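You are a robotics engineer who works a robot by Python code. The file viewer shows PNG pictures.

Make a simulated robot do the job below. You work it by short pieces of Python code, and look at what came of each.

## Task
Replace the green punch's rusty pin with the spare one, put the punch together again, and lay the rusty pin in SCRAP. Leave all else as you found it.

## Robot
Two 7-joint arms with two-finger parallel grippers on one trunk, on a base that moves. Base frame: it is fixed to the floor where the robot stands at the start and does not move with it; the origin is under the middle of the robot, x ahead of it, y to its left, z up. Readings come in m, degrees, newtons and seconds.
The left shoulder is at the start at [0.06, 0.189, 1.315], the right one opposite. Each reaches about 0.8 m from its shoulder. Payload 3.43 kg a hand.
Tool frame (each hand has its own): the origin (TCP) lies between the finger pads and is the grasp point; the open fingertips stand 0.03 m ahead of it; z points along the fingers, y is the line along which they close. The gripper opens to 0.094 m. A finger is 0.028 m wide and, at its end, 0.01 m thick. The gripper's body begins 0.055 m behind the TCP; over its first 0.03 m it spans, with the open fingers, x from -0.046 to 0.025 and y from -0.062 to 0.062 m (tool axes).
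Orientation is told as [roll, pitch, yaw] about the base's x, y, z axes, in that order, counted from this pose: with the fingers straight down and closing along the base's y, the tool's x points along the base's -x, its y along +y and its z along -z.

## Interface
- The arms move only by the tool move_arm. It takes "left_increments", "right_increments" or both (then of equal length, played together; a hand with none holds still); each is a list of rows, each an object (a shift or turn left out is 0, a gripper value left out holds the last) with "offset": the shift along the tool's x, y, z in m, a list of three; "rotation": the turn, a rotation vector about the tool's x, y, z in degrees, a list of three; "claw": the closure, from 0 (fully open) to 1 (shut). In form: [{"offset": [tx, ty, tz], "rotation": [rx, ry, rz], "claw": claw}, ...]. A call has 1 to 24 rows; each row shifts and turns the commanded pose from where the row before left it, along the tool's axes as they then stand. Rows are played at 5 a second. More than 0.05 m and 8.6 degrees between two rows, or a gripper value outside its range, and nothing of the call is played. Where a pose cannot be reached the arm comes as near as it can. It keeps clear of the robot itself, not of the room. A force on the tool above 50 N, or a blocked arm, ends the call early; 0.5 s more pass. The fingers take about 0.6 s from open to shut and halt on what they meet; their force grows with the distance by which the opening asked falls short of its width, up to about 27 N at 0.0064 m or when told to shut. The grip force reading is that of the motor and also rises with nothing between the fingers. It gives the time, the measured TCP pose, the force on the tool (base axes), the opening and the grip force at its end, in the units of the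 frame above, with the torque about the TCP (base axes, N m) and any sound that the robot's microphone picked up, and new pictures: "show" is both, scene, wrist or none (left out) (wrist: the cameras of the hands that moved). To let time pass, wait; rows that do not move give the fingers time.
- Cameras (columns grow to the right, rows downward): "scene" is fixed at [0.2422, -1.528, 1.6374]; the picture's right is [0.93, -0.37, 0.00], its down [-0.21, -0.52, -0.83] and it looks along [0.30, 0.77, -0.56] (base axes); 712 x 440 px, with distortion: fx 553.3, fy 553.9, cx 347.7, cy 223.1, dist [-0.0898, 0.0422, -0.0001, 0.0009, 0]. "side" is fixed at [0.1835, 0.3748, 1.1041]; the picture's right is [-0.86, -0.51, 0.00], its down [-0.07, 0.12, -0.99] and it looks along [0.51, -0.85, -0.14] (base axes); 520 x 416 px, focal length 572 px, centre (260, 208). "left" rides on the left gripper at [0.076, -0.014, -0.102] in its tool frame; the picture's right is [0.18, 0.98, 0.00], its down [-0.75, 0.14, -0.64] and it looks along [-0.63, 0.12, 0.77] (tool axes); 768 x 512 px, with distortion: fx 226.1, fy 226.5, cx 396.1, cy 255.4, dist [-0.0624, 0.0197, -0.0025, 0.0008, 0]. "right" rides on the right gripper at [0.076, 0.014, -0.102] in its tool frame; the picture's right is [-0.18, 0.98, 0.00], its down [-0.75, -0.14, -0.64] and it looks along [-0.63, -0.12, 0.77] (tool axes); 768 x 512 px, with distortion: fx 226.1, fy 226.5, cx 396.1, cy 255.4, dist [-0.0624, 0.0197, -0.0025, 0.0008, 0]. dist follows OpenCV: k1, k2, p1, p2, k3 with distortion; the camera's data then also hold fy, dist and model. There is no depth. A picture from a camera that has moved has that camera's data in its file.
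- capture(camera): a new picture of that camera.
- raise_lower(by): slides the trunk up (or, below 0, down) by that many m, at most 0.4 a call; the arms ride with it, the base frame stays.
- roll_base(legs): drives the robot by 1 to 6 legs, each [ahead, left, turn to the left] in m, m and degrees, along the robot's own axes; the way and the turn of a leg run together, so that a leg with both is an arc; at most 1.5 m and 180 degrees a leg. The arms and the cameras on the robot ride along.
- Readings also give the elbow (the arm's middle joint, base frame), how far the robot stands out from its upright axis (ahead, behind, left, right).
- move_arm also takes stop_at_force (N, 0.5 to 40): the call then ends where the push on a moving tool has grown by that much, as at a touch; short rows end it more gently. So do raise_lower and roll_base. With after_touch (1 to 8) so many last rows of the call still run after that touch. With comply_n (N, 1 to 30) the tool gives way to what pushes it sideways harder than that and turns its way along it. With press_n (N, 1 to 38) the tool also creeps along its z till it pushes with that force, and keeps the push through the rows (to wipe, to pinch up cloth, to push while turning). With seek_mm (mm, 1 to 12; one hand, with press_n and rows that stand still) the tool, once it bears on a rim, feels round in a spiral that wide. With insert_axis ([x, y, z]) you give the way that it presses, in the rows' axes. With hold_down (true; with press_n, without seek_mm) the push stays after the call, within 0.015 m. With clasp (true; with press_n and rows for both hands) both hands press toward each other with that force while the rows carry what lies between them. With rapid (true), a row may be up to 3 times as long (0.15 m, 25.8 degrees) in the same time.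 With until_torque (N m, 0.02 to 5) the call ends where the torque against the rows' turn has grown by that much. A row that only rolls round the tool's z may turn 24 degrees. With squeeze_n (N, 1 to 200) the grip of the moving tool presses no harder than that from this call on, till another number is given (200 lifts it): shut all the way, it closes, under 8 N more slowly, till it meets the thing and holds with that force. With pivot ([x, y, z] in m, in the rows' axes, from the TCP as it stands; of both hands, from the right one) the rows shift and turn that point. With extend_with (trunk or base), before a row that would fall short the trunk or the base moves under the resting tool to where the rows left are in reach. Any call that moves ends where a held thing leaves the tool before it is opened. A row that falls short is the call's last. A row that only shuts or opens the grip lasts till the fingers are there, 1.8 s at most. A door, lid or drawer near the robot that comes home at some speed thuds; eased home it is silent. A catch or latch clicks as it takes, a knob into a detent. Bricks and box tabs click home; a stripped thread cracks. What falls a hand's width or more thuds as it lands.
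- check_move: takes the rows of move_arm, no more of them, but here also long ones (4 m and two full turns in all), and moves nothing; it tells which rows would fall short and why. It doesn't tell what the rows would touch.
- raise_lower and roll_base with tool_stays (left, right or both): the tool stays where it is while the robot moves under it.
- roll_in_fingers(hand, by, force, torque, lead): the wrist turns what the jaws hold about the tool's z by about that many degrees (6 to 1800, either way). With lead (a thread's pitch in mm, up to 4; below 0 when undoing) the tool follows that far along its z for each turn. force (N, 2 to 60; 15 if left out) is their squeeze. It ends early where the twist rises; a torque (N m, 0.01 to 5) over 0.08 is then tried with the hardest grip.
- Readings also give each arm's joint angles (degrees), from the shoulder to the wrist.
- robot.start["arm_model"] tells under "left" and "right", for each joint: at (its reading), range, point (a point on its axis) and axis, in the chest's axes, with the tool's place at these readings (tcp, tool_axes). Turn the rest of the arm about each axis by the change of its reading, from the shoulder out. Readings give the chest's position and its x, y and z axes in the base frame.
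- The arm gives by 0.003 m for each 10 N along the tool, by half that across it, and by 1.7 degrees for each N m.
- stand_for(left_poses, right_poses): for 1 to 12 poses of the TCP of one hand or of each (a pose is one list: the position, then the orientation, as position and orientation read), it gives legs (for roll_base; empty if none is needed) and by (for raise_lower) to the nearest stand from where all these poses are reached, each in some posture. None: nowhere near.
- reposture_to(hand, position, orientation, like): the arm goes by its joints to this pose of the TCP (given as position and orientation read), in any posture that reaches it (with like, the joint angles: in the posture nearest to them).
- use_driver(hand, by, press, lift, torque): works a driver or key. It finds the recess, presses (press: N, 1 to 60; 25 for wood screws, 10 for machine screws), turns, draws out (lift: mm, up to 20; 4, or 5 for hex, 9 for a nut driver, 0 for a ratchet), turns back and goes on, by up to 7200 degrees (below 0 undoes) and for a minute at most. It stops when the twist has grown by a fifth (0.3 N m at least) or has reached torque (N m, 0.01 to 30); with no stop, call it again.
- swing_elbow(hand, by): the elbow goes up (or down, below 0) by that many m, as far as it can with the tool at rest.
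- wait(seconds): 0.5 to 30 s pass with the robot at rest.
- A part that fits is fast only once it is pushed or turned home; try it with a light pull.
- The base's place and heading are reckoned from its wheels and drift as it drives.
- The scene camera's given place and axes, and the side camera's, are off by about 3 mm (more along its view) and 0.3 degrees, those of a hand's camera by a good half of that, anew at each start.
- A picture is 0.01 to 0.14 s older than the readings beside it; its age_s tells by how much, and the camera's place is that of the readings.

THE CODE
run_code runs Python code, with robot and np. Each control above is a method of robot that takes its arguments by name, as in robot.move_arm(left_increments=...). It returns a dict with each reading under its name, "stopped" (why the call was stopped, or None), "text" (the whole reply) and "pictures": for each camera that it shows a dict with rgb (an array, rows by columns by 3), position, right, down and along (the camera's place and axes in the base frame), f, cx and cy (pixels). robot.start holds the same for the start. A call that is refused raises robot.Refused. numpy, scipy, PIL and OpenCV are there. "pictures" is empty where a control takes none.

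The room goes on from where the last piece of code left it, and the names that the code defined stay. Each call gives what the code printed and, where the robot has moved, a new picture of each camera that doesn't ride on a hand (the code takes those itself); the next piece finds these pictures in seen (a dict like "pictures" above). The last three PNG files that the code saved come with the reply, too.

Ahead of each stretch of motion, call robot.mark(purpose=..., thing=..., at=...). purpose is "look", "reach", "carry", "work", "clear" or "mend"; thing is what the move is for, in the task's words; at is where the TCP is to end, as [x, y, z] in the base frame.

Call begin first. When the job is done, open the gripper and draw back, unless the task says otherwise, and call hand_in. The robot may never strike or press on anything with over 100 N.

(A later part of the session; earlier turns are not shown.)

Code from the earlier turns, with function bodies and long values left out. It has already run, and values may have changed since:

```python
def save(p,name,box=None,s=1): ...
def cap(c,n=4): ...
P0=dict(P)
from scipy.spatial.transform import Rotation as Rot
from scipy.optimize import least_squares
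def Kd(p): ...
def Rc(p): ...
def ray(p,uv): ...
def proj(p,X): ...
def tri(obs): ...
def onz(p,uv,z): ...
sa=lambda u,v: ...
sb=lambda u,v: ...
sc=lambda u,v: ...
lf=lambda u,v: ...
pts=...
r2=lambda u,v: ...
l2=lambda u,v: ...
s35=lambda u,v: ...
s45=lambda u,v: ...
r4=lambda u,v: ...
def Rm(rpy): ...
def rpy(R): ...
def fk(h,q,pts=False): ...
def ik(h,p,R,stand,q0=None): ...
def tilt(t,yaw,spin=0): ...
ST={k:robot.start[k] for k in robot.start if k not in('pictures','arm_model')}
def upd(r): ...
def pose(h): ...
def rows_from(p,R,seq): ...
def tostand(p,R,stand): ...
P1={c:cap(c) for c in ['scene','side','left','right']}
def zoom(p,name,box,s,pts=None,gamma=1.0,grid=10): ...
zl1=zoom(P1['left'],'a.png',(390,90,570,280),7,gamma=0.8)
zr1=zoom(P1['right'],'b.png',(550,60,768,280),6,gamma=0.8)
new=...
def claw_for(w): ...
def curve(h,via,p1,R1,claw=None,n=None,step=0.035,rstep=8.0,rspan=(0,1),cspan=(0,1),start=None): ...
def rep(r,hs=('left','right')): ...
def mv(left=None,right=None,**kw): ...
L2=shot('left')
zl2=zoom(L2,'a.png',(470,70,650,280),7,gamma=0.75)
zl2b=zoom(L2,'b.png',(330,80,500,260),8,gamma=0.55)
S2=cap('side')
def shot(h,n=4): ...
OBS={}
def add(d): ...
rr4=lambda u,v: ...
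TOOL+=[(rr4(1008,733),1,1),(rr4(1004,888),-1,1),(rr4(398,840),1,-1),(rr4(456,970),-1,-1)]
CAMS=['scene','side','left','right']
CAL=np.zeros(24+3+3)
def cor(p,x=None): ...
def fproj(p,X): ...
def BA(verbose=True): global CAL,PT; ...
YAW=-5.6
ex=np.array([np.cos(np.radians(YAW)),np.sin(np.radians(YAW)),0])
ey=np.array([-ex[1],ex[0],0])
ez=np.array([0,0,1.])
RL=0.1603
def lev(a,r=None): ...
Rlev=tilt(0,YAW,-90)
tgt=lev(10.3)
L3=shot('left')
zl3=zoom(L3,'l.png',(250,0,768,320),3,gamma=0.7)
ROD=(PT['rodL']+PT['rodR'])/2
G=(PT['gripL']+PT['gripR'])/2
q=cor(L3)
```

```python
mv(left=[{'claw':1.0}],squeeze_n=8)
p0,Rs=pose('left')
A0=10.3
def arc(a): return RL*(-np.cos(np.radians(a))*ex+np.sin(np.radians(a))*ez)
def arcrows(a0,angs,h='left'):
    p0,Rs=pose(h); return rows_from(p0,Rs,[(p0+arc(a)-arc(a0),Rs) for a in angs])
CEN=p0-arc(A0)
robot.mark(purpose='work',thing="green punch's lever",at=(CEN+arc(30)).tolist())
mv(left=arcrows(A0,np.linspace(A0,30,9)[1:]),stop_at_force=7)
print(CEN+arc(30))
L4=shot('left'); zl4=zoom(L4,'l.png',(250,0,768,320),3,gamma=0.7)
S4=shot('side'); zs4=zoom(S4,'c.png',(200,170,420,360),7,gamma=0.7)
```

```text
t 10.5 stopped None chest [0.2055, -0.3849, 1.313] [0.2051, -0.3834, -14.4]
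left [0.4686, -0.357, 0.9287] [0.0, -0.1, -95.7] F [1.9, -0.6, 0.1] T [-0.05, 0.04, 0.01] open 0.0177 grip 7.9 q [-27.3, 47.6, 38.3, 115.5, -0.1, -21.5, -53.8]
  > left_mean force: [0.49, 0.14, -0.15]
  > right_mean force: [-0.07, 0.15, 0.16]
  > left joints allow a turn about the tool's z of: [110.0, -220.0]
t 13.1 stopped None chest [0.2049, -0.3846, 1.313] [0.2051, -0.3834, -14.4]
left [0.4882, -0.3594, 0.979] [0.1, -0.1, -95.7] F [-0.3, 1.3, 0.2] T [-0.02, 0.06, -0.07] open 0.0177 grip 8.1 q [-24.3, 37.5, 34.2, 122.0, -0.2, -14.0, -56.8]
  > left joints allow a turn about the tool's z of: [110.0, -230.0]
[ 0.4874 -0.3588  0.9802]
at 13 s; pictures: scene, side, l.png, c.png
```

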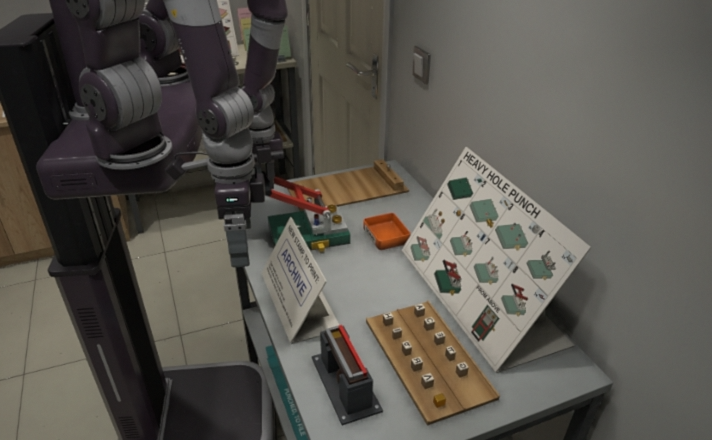

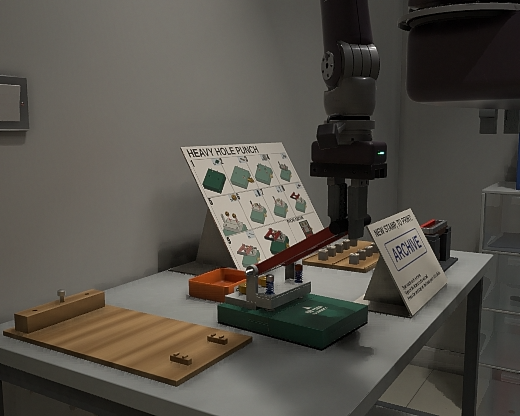

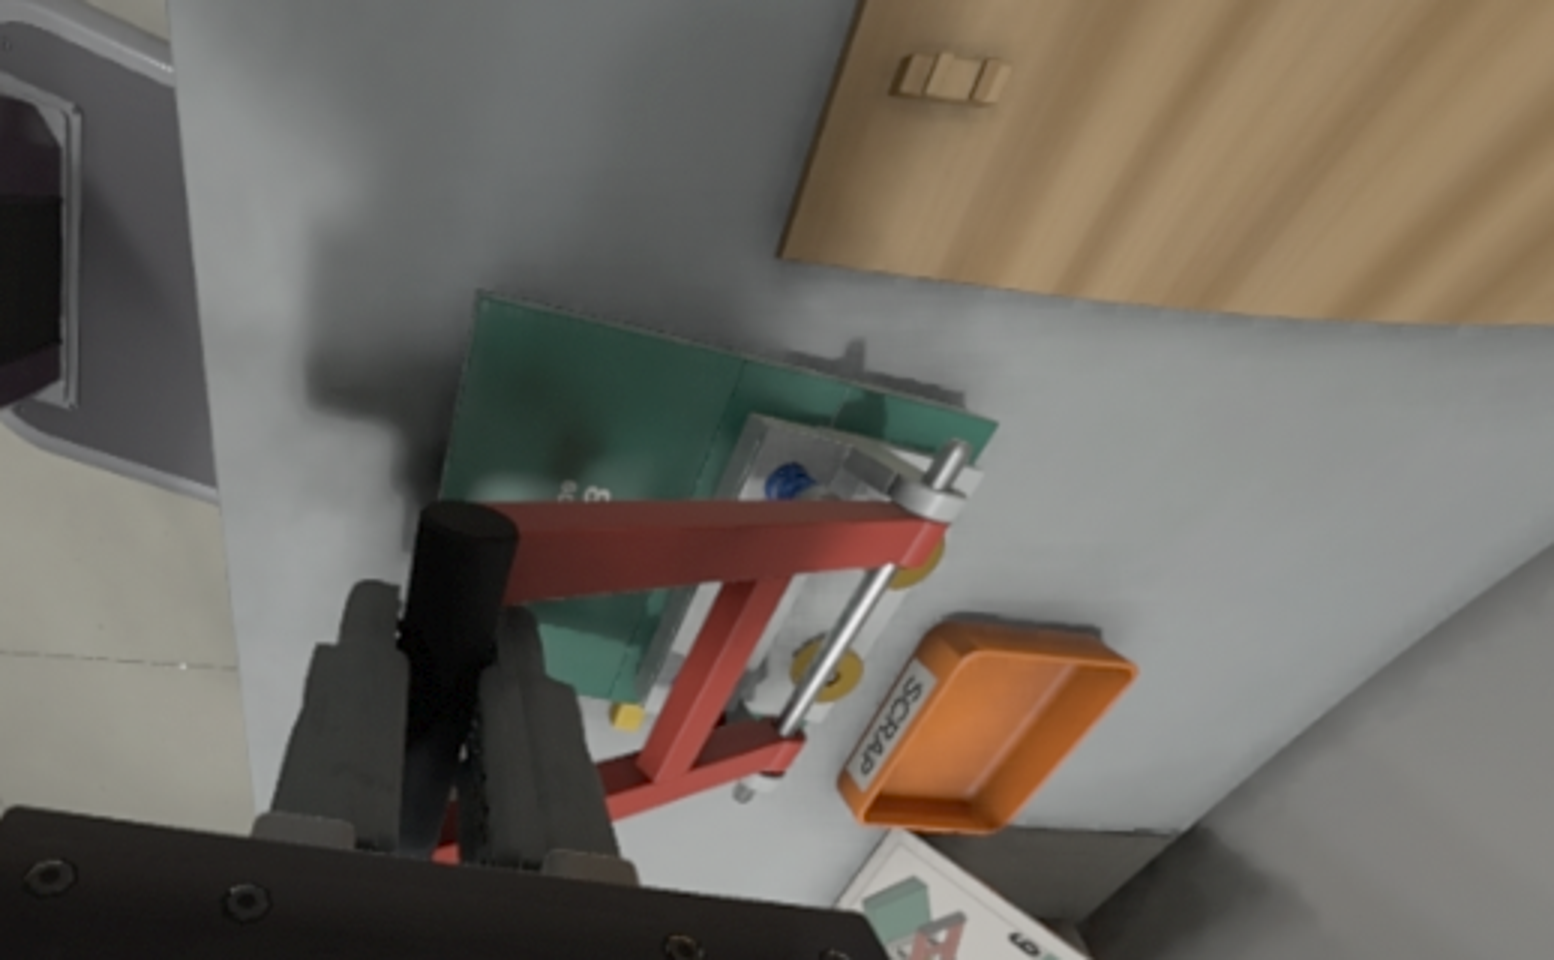

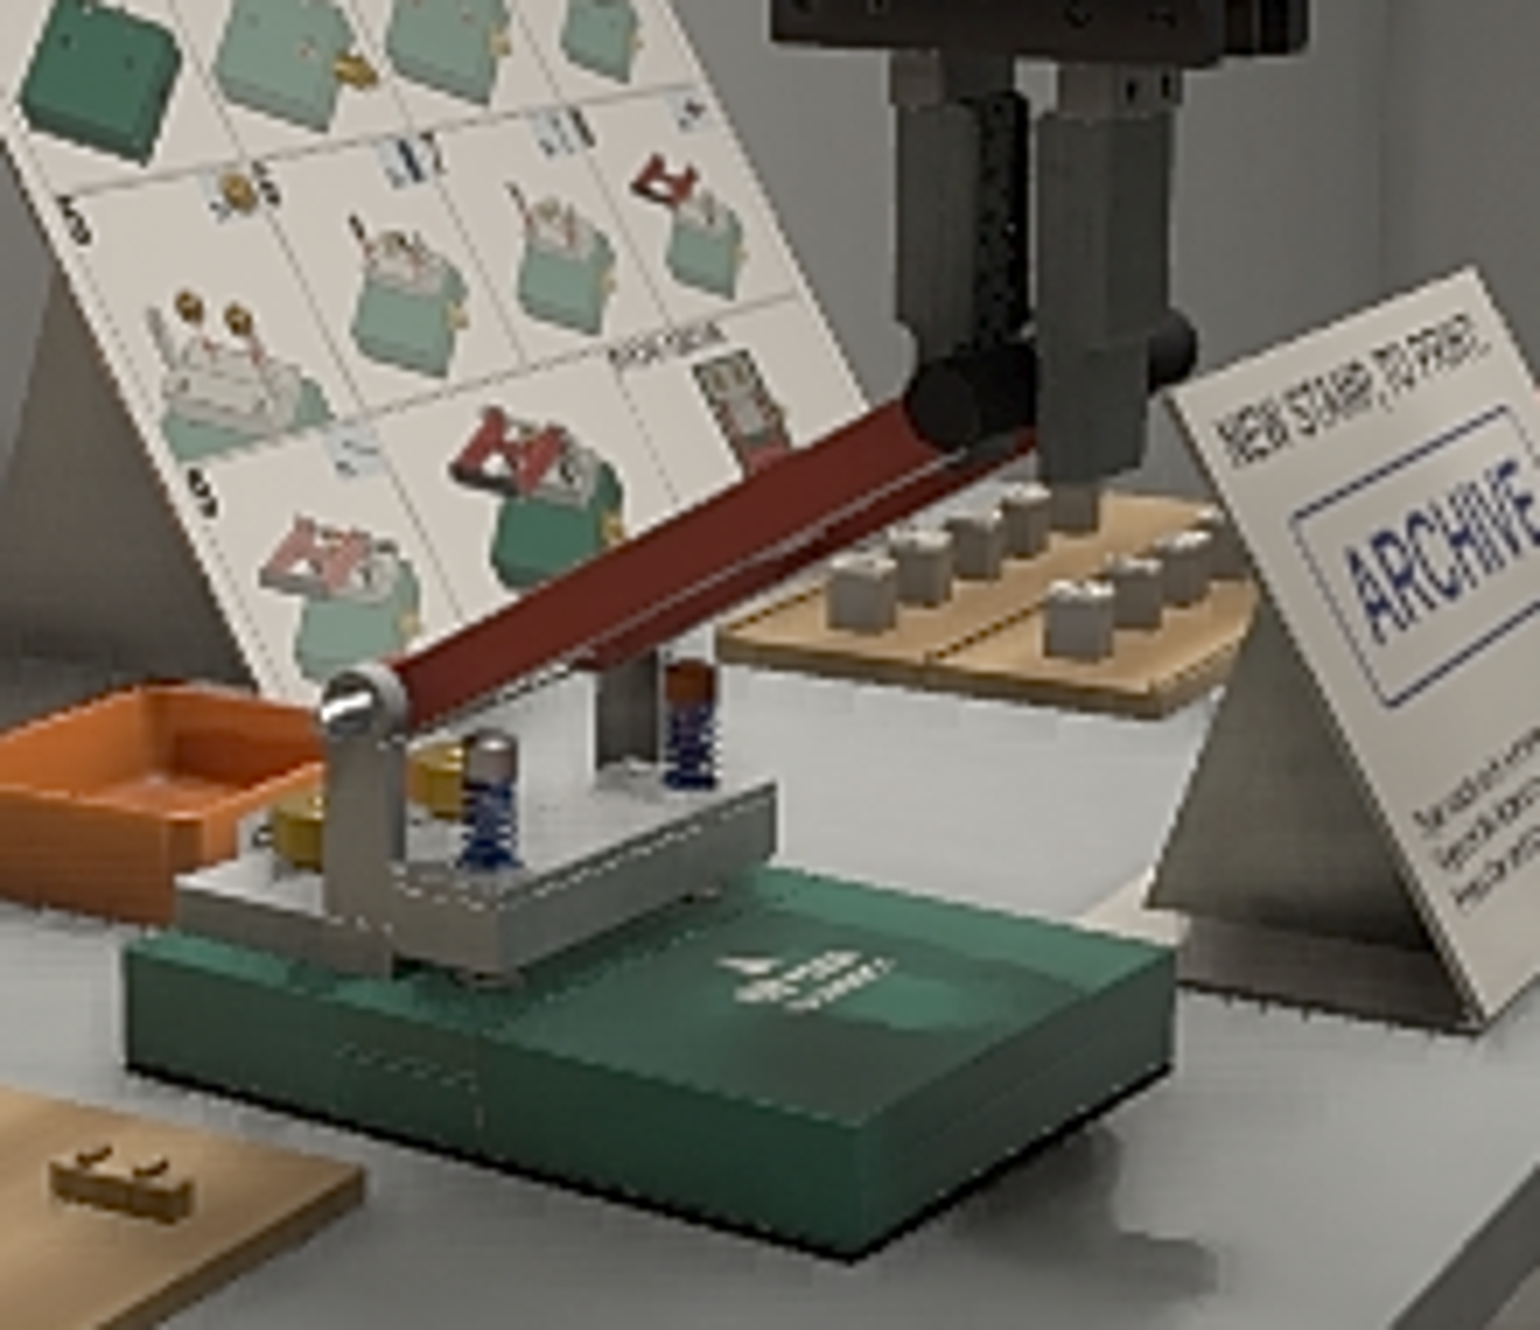

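```python
robot.mark(purpose='work',thing="green punch's lever",at=(CEN+arc(165)).tolist())
mv(left=arcrows(30,np.linspace(30,165,25)[1:]),stop_at_force=7)
print(CEN+arc(165))
L5=shot('left'); zl5=zoom(L5,'l.png',(0,0,768,400),2.1,gamma=0.7)
S5=shot('side'); zs5=zoom(S5,'c.png',(130,170,380,360),6,gamma=0.7)
```

```text
t 28.7 stopped None chest [0.2056, -0.3855, 1.3139] [0.2051, -0.3834, -14.4]
left [0.7796, -0.3882, 0.9413] [0.2, -0.1, -95.6] F [0.4, -0.2, -0.2] T [0.02, 0.04, 0.03] open 0.0177 grip 8.0 q [-5.8, 74.0, 7.1, 63.8, 0.1, 34.8, -75.5]
  > left joints allow a turn about the tool's z of: [90.0, -240.0]
[ 0.7797 -0.3875  0.9415]
at 29 s; pictures: scene, side, l.png, c.png
```

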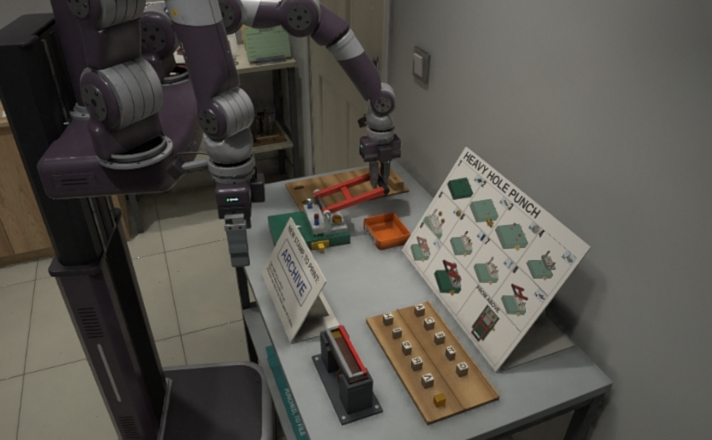

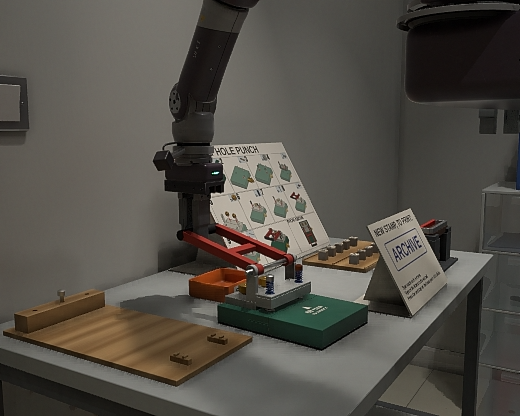

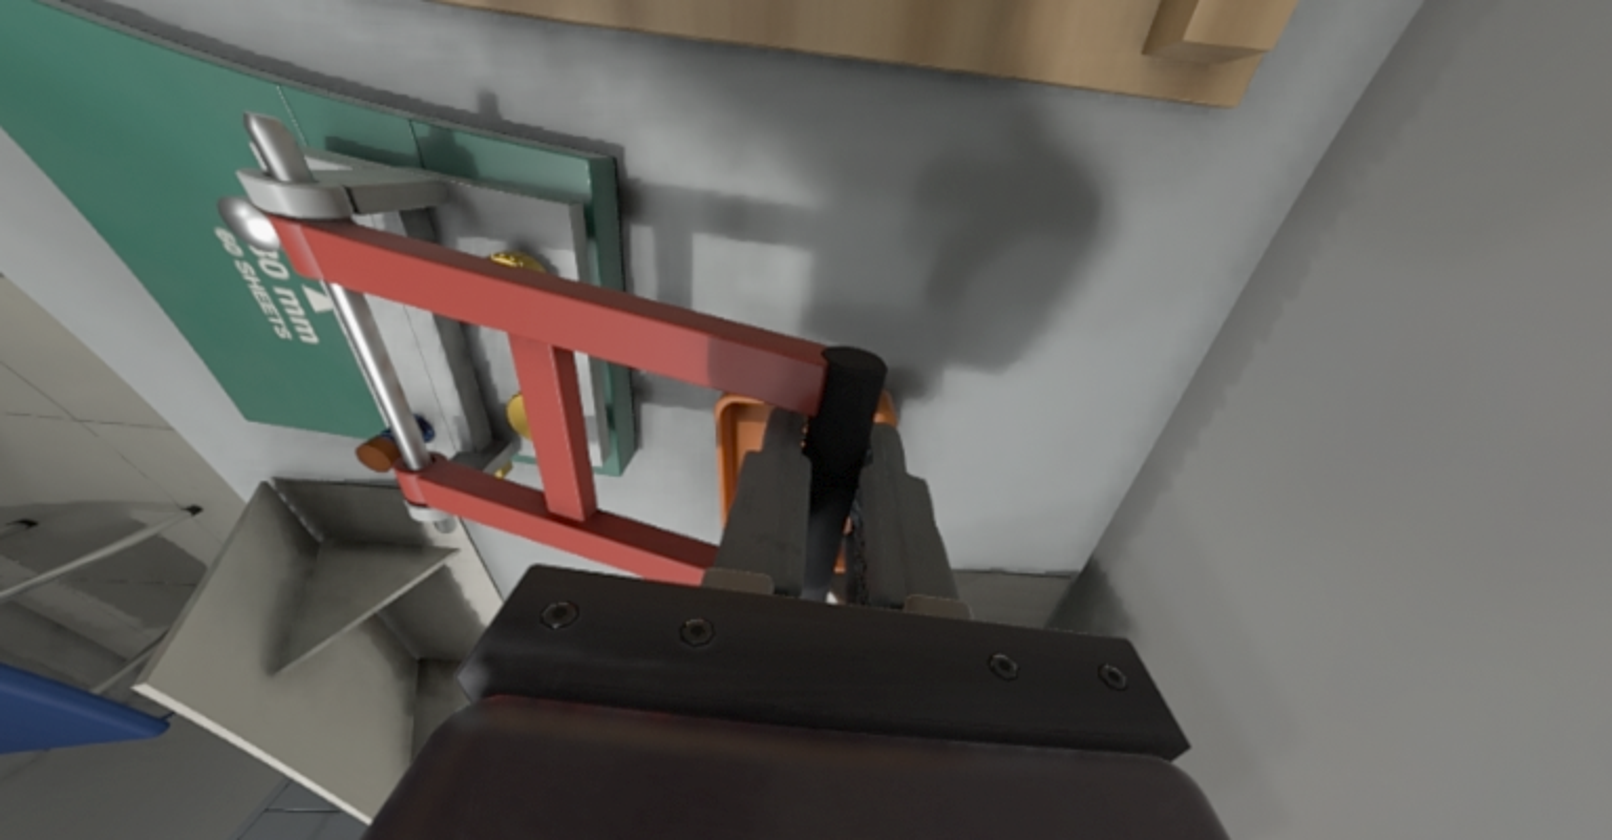

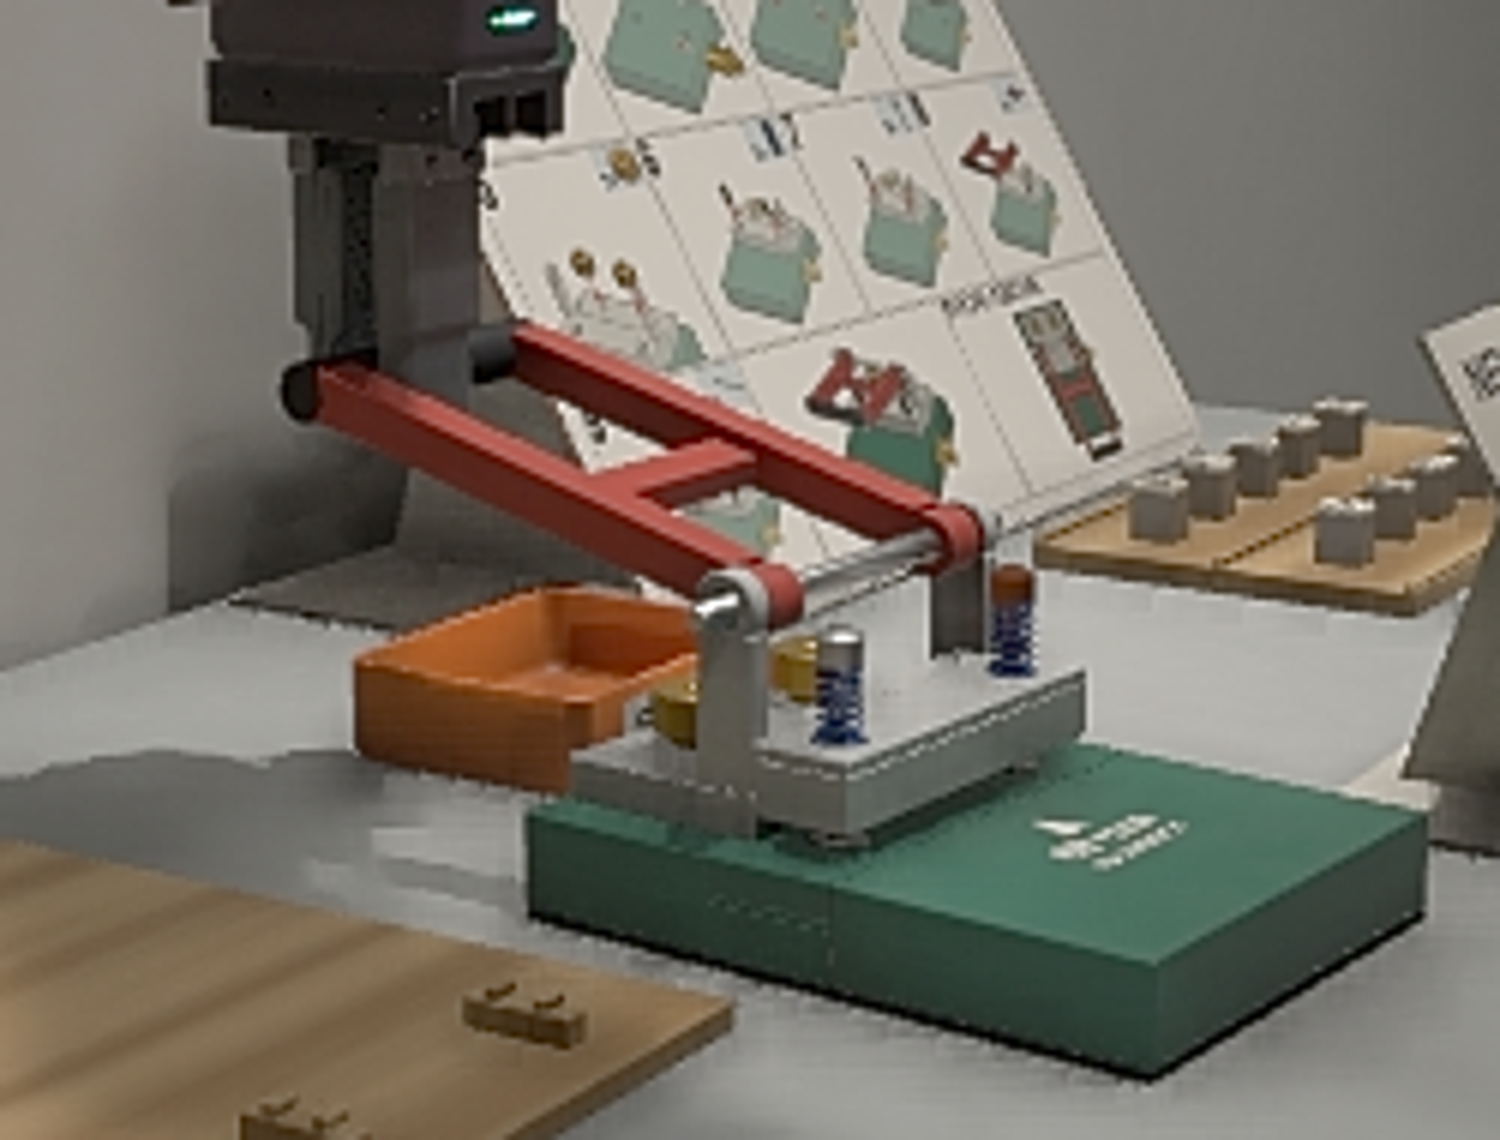

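```python
add({'rodL':[zl4(962,441),zl5(255,116)],'rodR':[zl4(741,801),zl5(447,531)],'baseBLtop':[zl4(998,423),zl5(587,158)],'baseFLtop':[zl4(483,300)],'boardFR':[zl4(786,258)],'trayBL':[zl4(1134,668)],
'baseFRtop':[zl5(246,420)],'baseBRtop':[zl5(621,476)],'trayFL':[zl5(724,403)],
'rust':[zl5(376,457),zs5(1014,570)],'pinL':[zl5(243,222),zs5(841,632)]})
BA()
for Lx,z,uv in[(L3,zl3,(470,533)),(L4,zl4,(470,526)),(L5,zl5,(854,362))]:
    o,v=ray(cor(Lx),z(*uv)[1]); o=Lx['tR'].T@(o-Lx['tp']); v=Lx['tR'].T@v; print(o+v*(0.0365-o[0])/v[0])
print(onz(cor(L5),zl5(750,396)[1],0.829), CEN+arc(198.5))
```

```text
rodL [ 0.6308 -0.3165  0.8896] [0.5 0.8 0.8 1.1 0.9 1.1 1.8 0.6]
rodR [ 0.6177 -0.452   0.8886] [0.5 0.1 0.8 0.6 0.6 0.2 0.9]
baseFLtop [ 0.4983 -0.3019  0.8279] [0.3 0.4 0.6 0.1 0.1 0.8 0.5 0.2]
baseFRtop [ 0.485  -0.4394  0.8277] [0.2 1.  1.  0.6 0.3 0.6]
baseBLtop [ 0.6859 -0.3199  0.8288] [0.4 1.2 0.4 0.9 0.9 0.5 0.5]
baseFLbot [ 0.4991 -0.303   0.7998] [0.5 0.6]
gripL [ 0.4723 -0.3218  0.9185] [1.4 1.1 0.8 0.5 0.8]
gripR [ 0.4628 -0.4162  0.9182] [0.6 1.8 0.4 1.  0.8]
spare [ 0.8987 -0.1991  0.8497] [0.7 0.6 0.6 0.9]
holeL [ 0.8992 -0.1493  0.8325] [0.2 0.1 0.5 0.3]
holeR [ 0.8989 -0.249   0.8321] [0.2 0.2 0.3]
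boardFL [ 0.5992 -0.1148  0.806 ] [0.  0.1 0.1]
boardFR [ 0.5998 -0.2826  0.8061] [0.6 0.3 0.7 1.  1. ]
baseBRtop [ 0.6727 -0.458   0.8279] [0.4 0.2 0.1 0.3]
trayFL [ 0.7315 -0.4101  0.8304] [0.3 1.3 0.9 0.3]
trayBL [ 0.8139 -0.4101  0.8292] [0.5 0.  0.3 0.4 0.5]
arrow [ 0.5692 -0.3784  0.8287] [0.3 0.5]
trayBR [ 0.8144 -0.5136  0.8292] [0.4 0.7]
trayFR [ 0.7373 -0.5173  0.8224] [0.6 2.2 1.2]
xbLB [ 0.5701 -0.3455  0.9045] [0.4 0.5 0.6 0.3 0.3]
xbRB [ 0.5645 -0.4117  0.9047] [0.1 0.3 0.7 0.7 0.9]
xbLF [ 0.5551 -0.3439  0.9082] [0.6 0.2 0.3 1.1 0.5]
xbRF [ 0.5491 -0.4101  0.9081] [0.2 0.4 0.8 0.6 0.5]
rust [ 0.5972 -0.4205  0.8812] [0.4 0.9]
pinL [ 0.6037 -0.3409  0.8825] [0. 0.]
[[-0.1  0.6 -1.2 -0.6 -1.   0.4 -0.3 -0.2 -0.2  0.1]
 [-1.2 -1.2  1.4  1.3  1.9 -1.2 -0.1 -0.4 -0.1  0.4]]
[[ 1.53  0.21  3.17  0.12  0.    0.21]
 [-1.94  0.34 -3.25 -0.25 -0.26  0.09]
 [-0.62  0.33 -0.28  0.11  0.2   0.12]
 [-1.02  0.59  3.03  0.    0.08  0.04]] [ 1.44  1.99  0.14 -0.52 -0.34  0.96]
[0.0365 0.0003 0.0097]
[ 0.0365 -0.0013  0.0096]
[ 0.0365 -0.0004  0.015 ]
[ 0.7435 -0.4064  0.829 ] [ 0.7769 -0.3872  0.8492]
at 29 s; pictures: none, as the robot has not moved
```

```python
# lever is really at ~163.5+: use the grip's present place in the fingers
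p0,Rs=pose('left'); ROD=(PT['rodL']+PT['rodR'])/2
g=p0-ez*0.015-ROD; a_now=np.degrees(np.arctan2(g@ez,-g@ex)); print(a_now,np.hypot(g@ez,g@ex))
robot.mark(purpose='carry',thing="green punch's lever",at=(p0+arc(198.7)-arc(a_now)).tolist())
mv(left=arcrows(a_now,np.r_[np.linspace(a_now,195,8)[1:],196.3,197.3,198,198.7]),stop_at_force=4)
L6=shot('left'); zl6=zoom(L6,'l.png',(0,0,768,400),2.1,gamma=0.7)
S6=shot('side'); zs6=zoom(S6,'c.png',(130,200,380,360),6,gamma=0.7)
C6=shot('scene'); zc6=zoom(C6,'a.png',(290,170,430,270),10,gamma=0.7)
```

```text
166.5037655883635 0.15937015657205125
t 31.8 stopped stopped in row 6 (left hand): the force on the tool changed by as much as was asked; the commanded pose now lies on the row's line, as far along as the tool got chest [0.2051, -0.3853, 1.3139] [0.2051, -0.3834, -14.4]
left [0.7842, -0.3898, 0.8868] [0.2, -0.1, -95.8] F [-2.1, 0.9, -0.4] T [0.01, 0.04, -0.08] open 0.0177 grip 7.8 q [-5.7, 85.1, 5.4, 53.6, 0.0, 35.6, -75.6]
  > left joints allow a turn about the tool's z of: [90.0, -240.0]
  > stopped in row 6 (left hand): the force on the tool changed by as much as was asked; the commanded pose now lies on the row's line, as far along as the tool got
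at 32 s; pictures: scene, side, l.png, c.png, a.png
```

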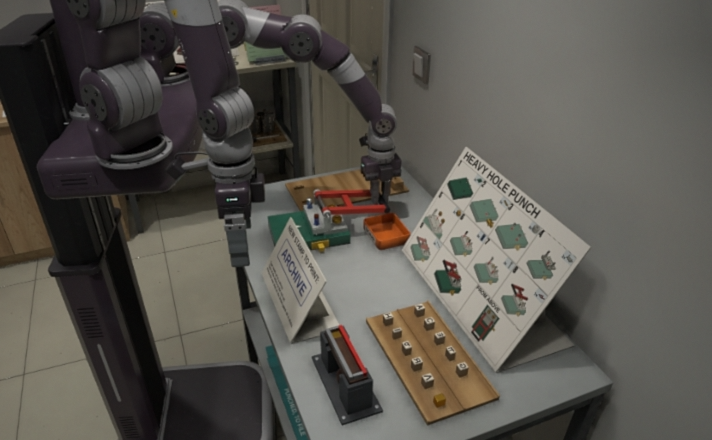

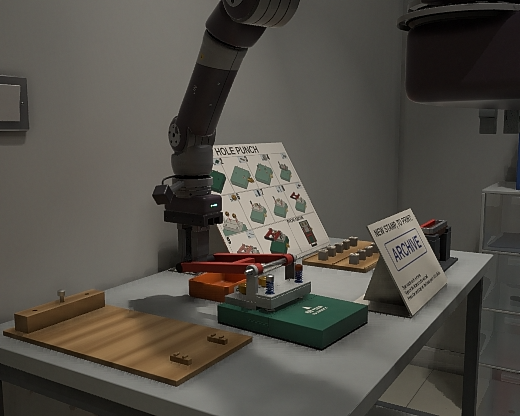

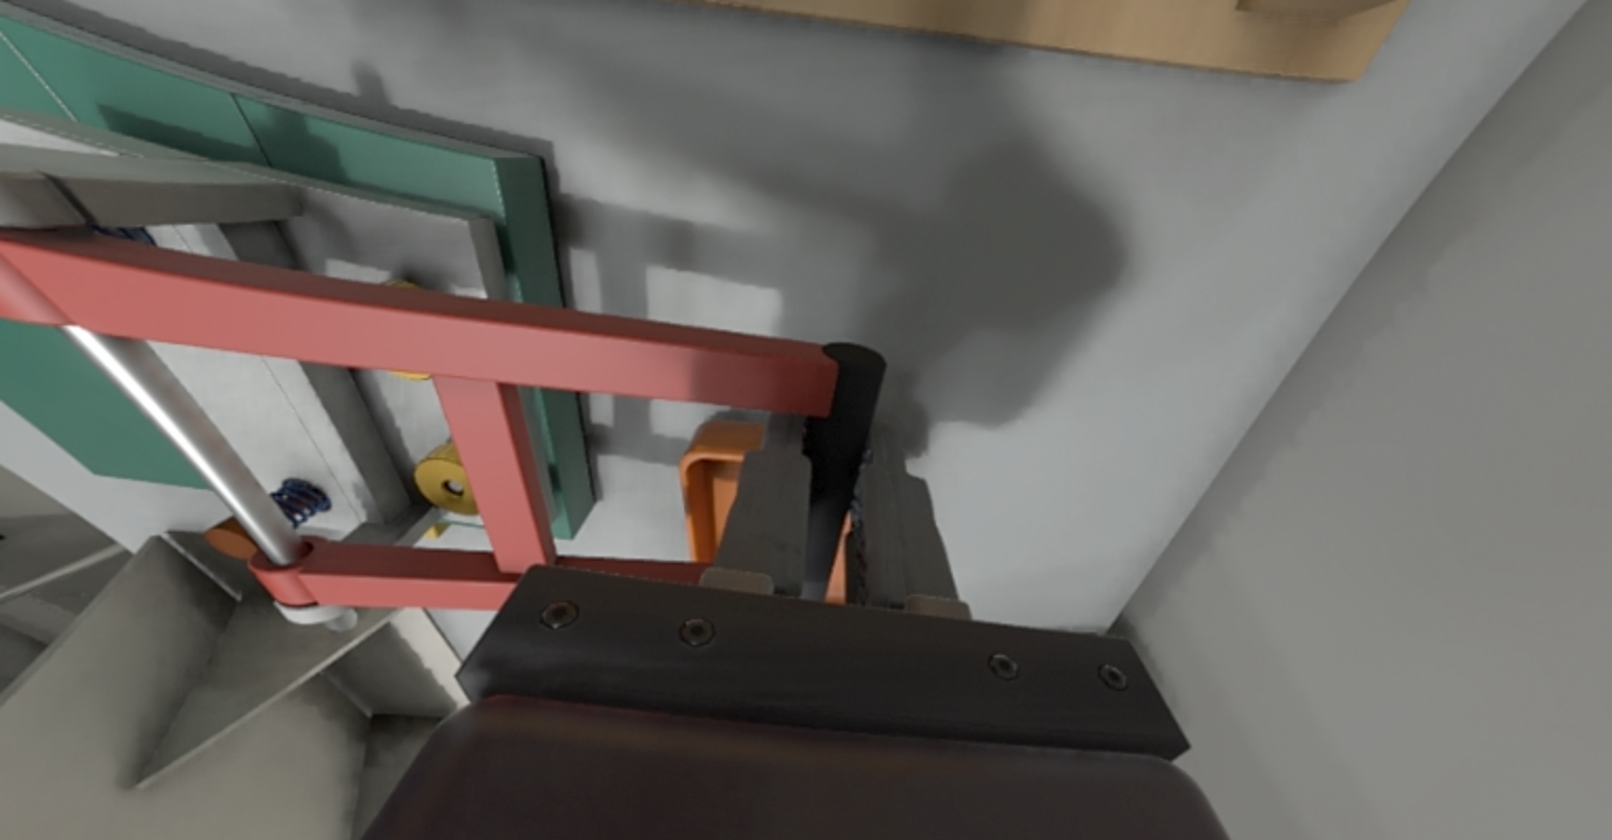

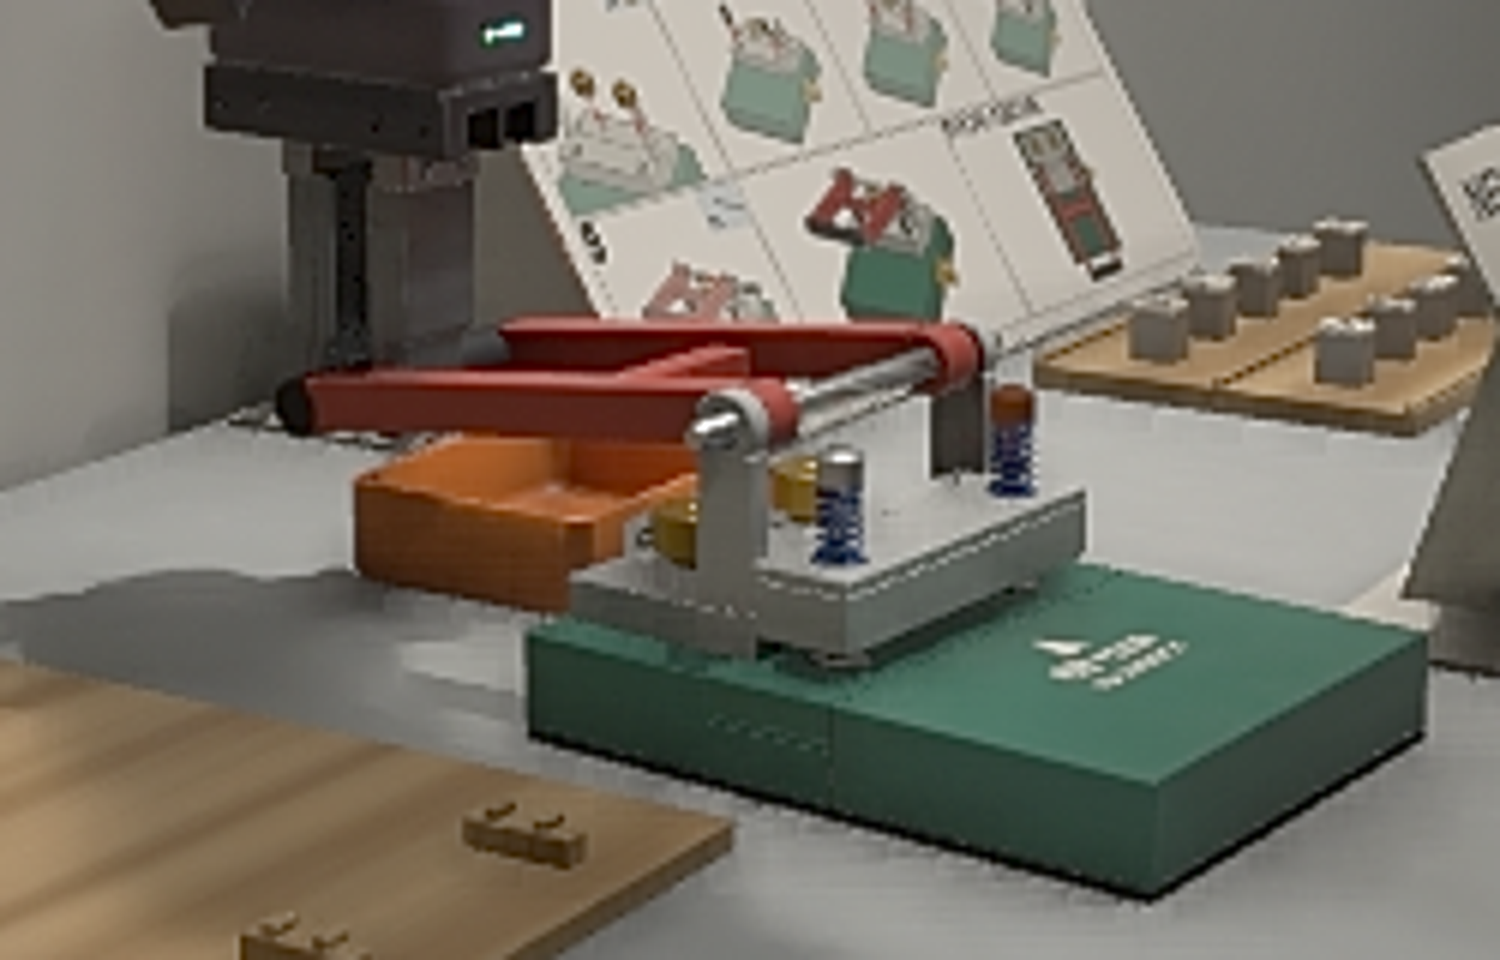

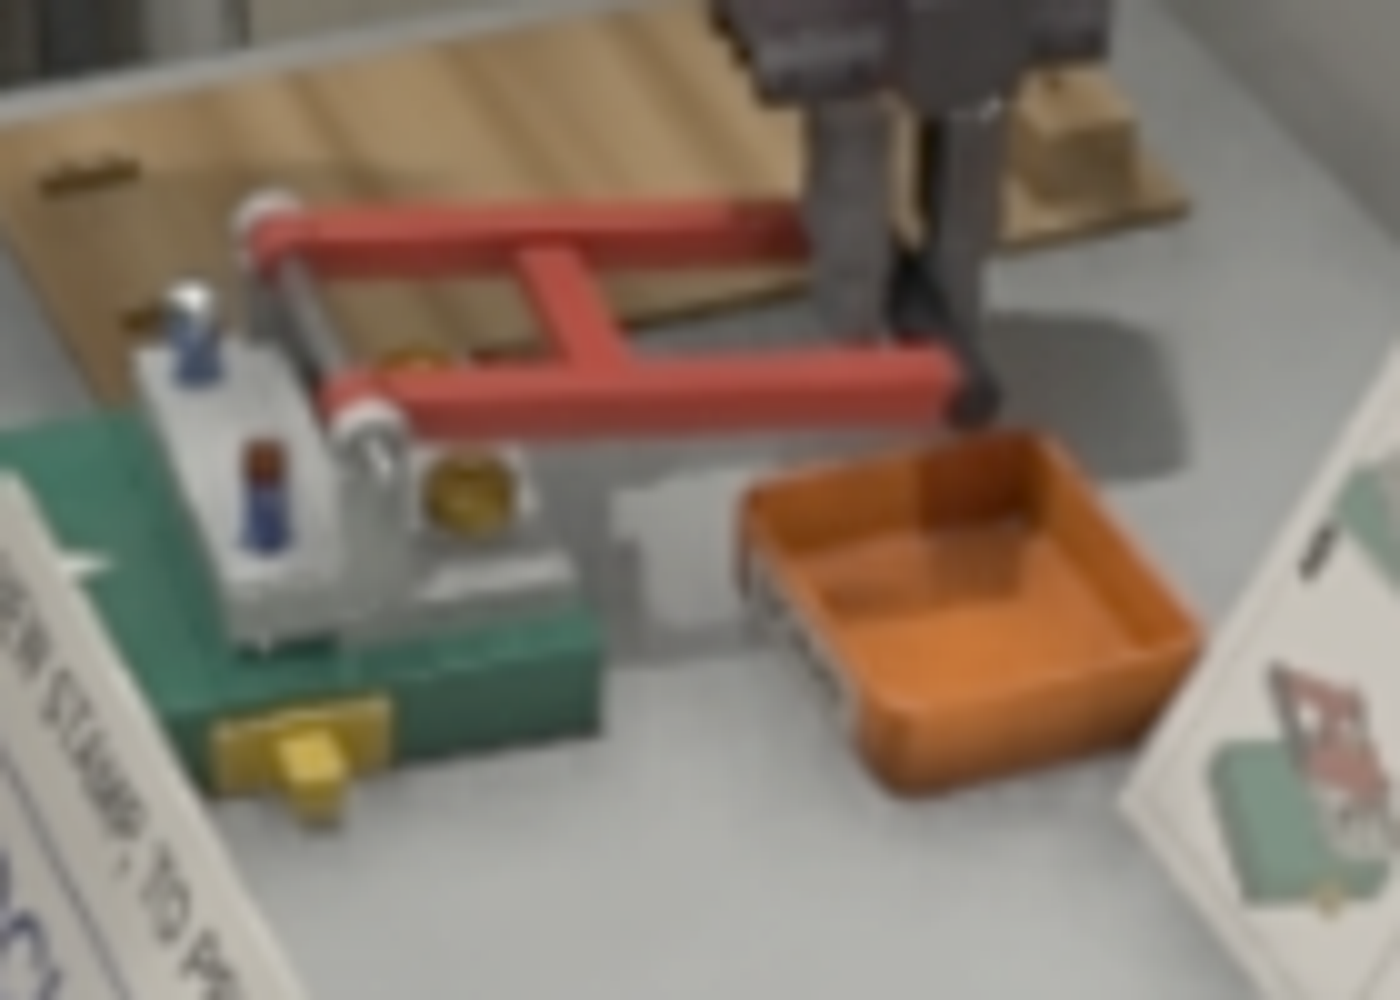

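```python
p0,Rs=pose('left')
g=p0-ez*0.017-ROD; a_now=np.degrees(np.arctan2(g@ez,-g@ex))%360; print(a_now,np.hypot(g@ez,g@ex))
angs=np.r_[np.linspace(a_now,196,5)[1:],197.2,198,198.7]
seq=[(p0+arc(a)-arc(a_now)+(-ex*0.0009+ey*0.0006)*min(1,(i+1)/3),Rs) for i,a in enumerate(angs)]
mv(left=rows_from(p0,Rs,seq),stop_at_force=6)
L6=shot('left'); zl6=zoom(L6,'l.png',(0,0,768,400),2.1,gamma=0.7)
S6=shot('side'); zs6=zoom(S6,'c.png',(160,240,320,340),9,gamma=0.7)
C6b=shot('scene'); zc6b=zoom(C6b,'a.png',(290,170,430,270),10,gamma=0.7)
```

```text
186.89283246148568 0.16086605137250481
t 33.8 stopped stopped in row 6 (left hand): the force on the tool changed by as much as was asked; the commanded pose now lies on the row's line, as far along as the tool got chest [0.2051, -0.3854, 1.3139] [0.2051, -0.3834, -14.4]
left [0.7769, -0.3873, 0.86] [0.2, -0.1, -95.6] F [-1.0, -1.1, -0.8] T [0.06, 0.07, 0.01] open 0.0177 grip 7.3 q [-5.7, 89.2, 5.4, 50.6, 0.1, 34.4, -75.6]
  > left joints allow a turn about the tool's z of: [90.0, -240.0]
  > stopped in row 6 (left hand): the force on the tool changed by as much as was asked; the commanded pose now lies on the row's line, as far along as the tool got
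at 34 s; pictures: scene, side, l.png, c.png, a.png
```

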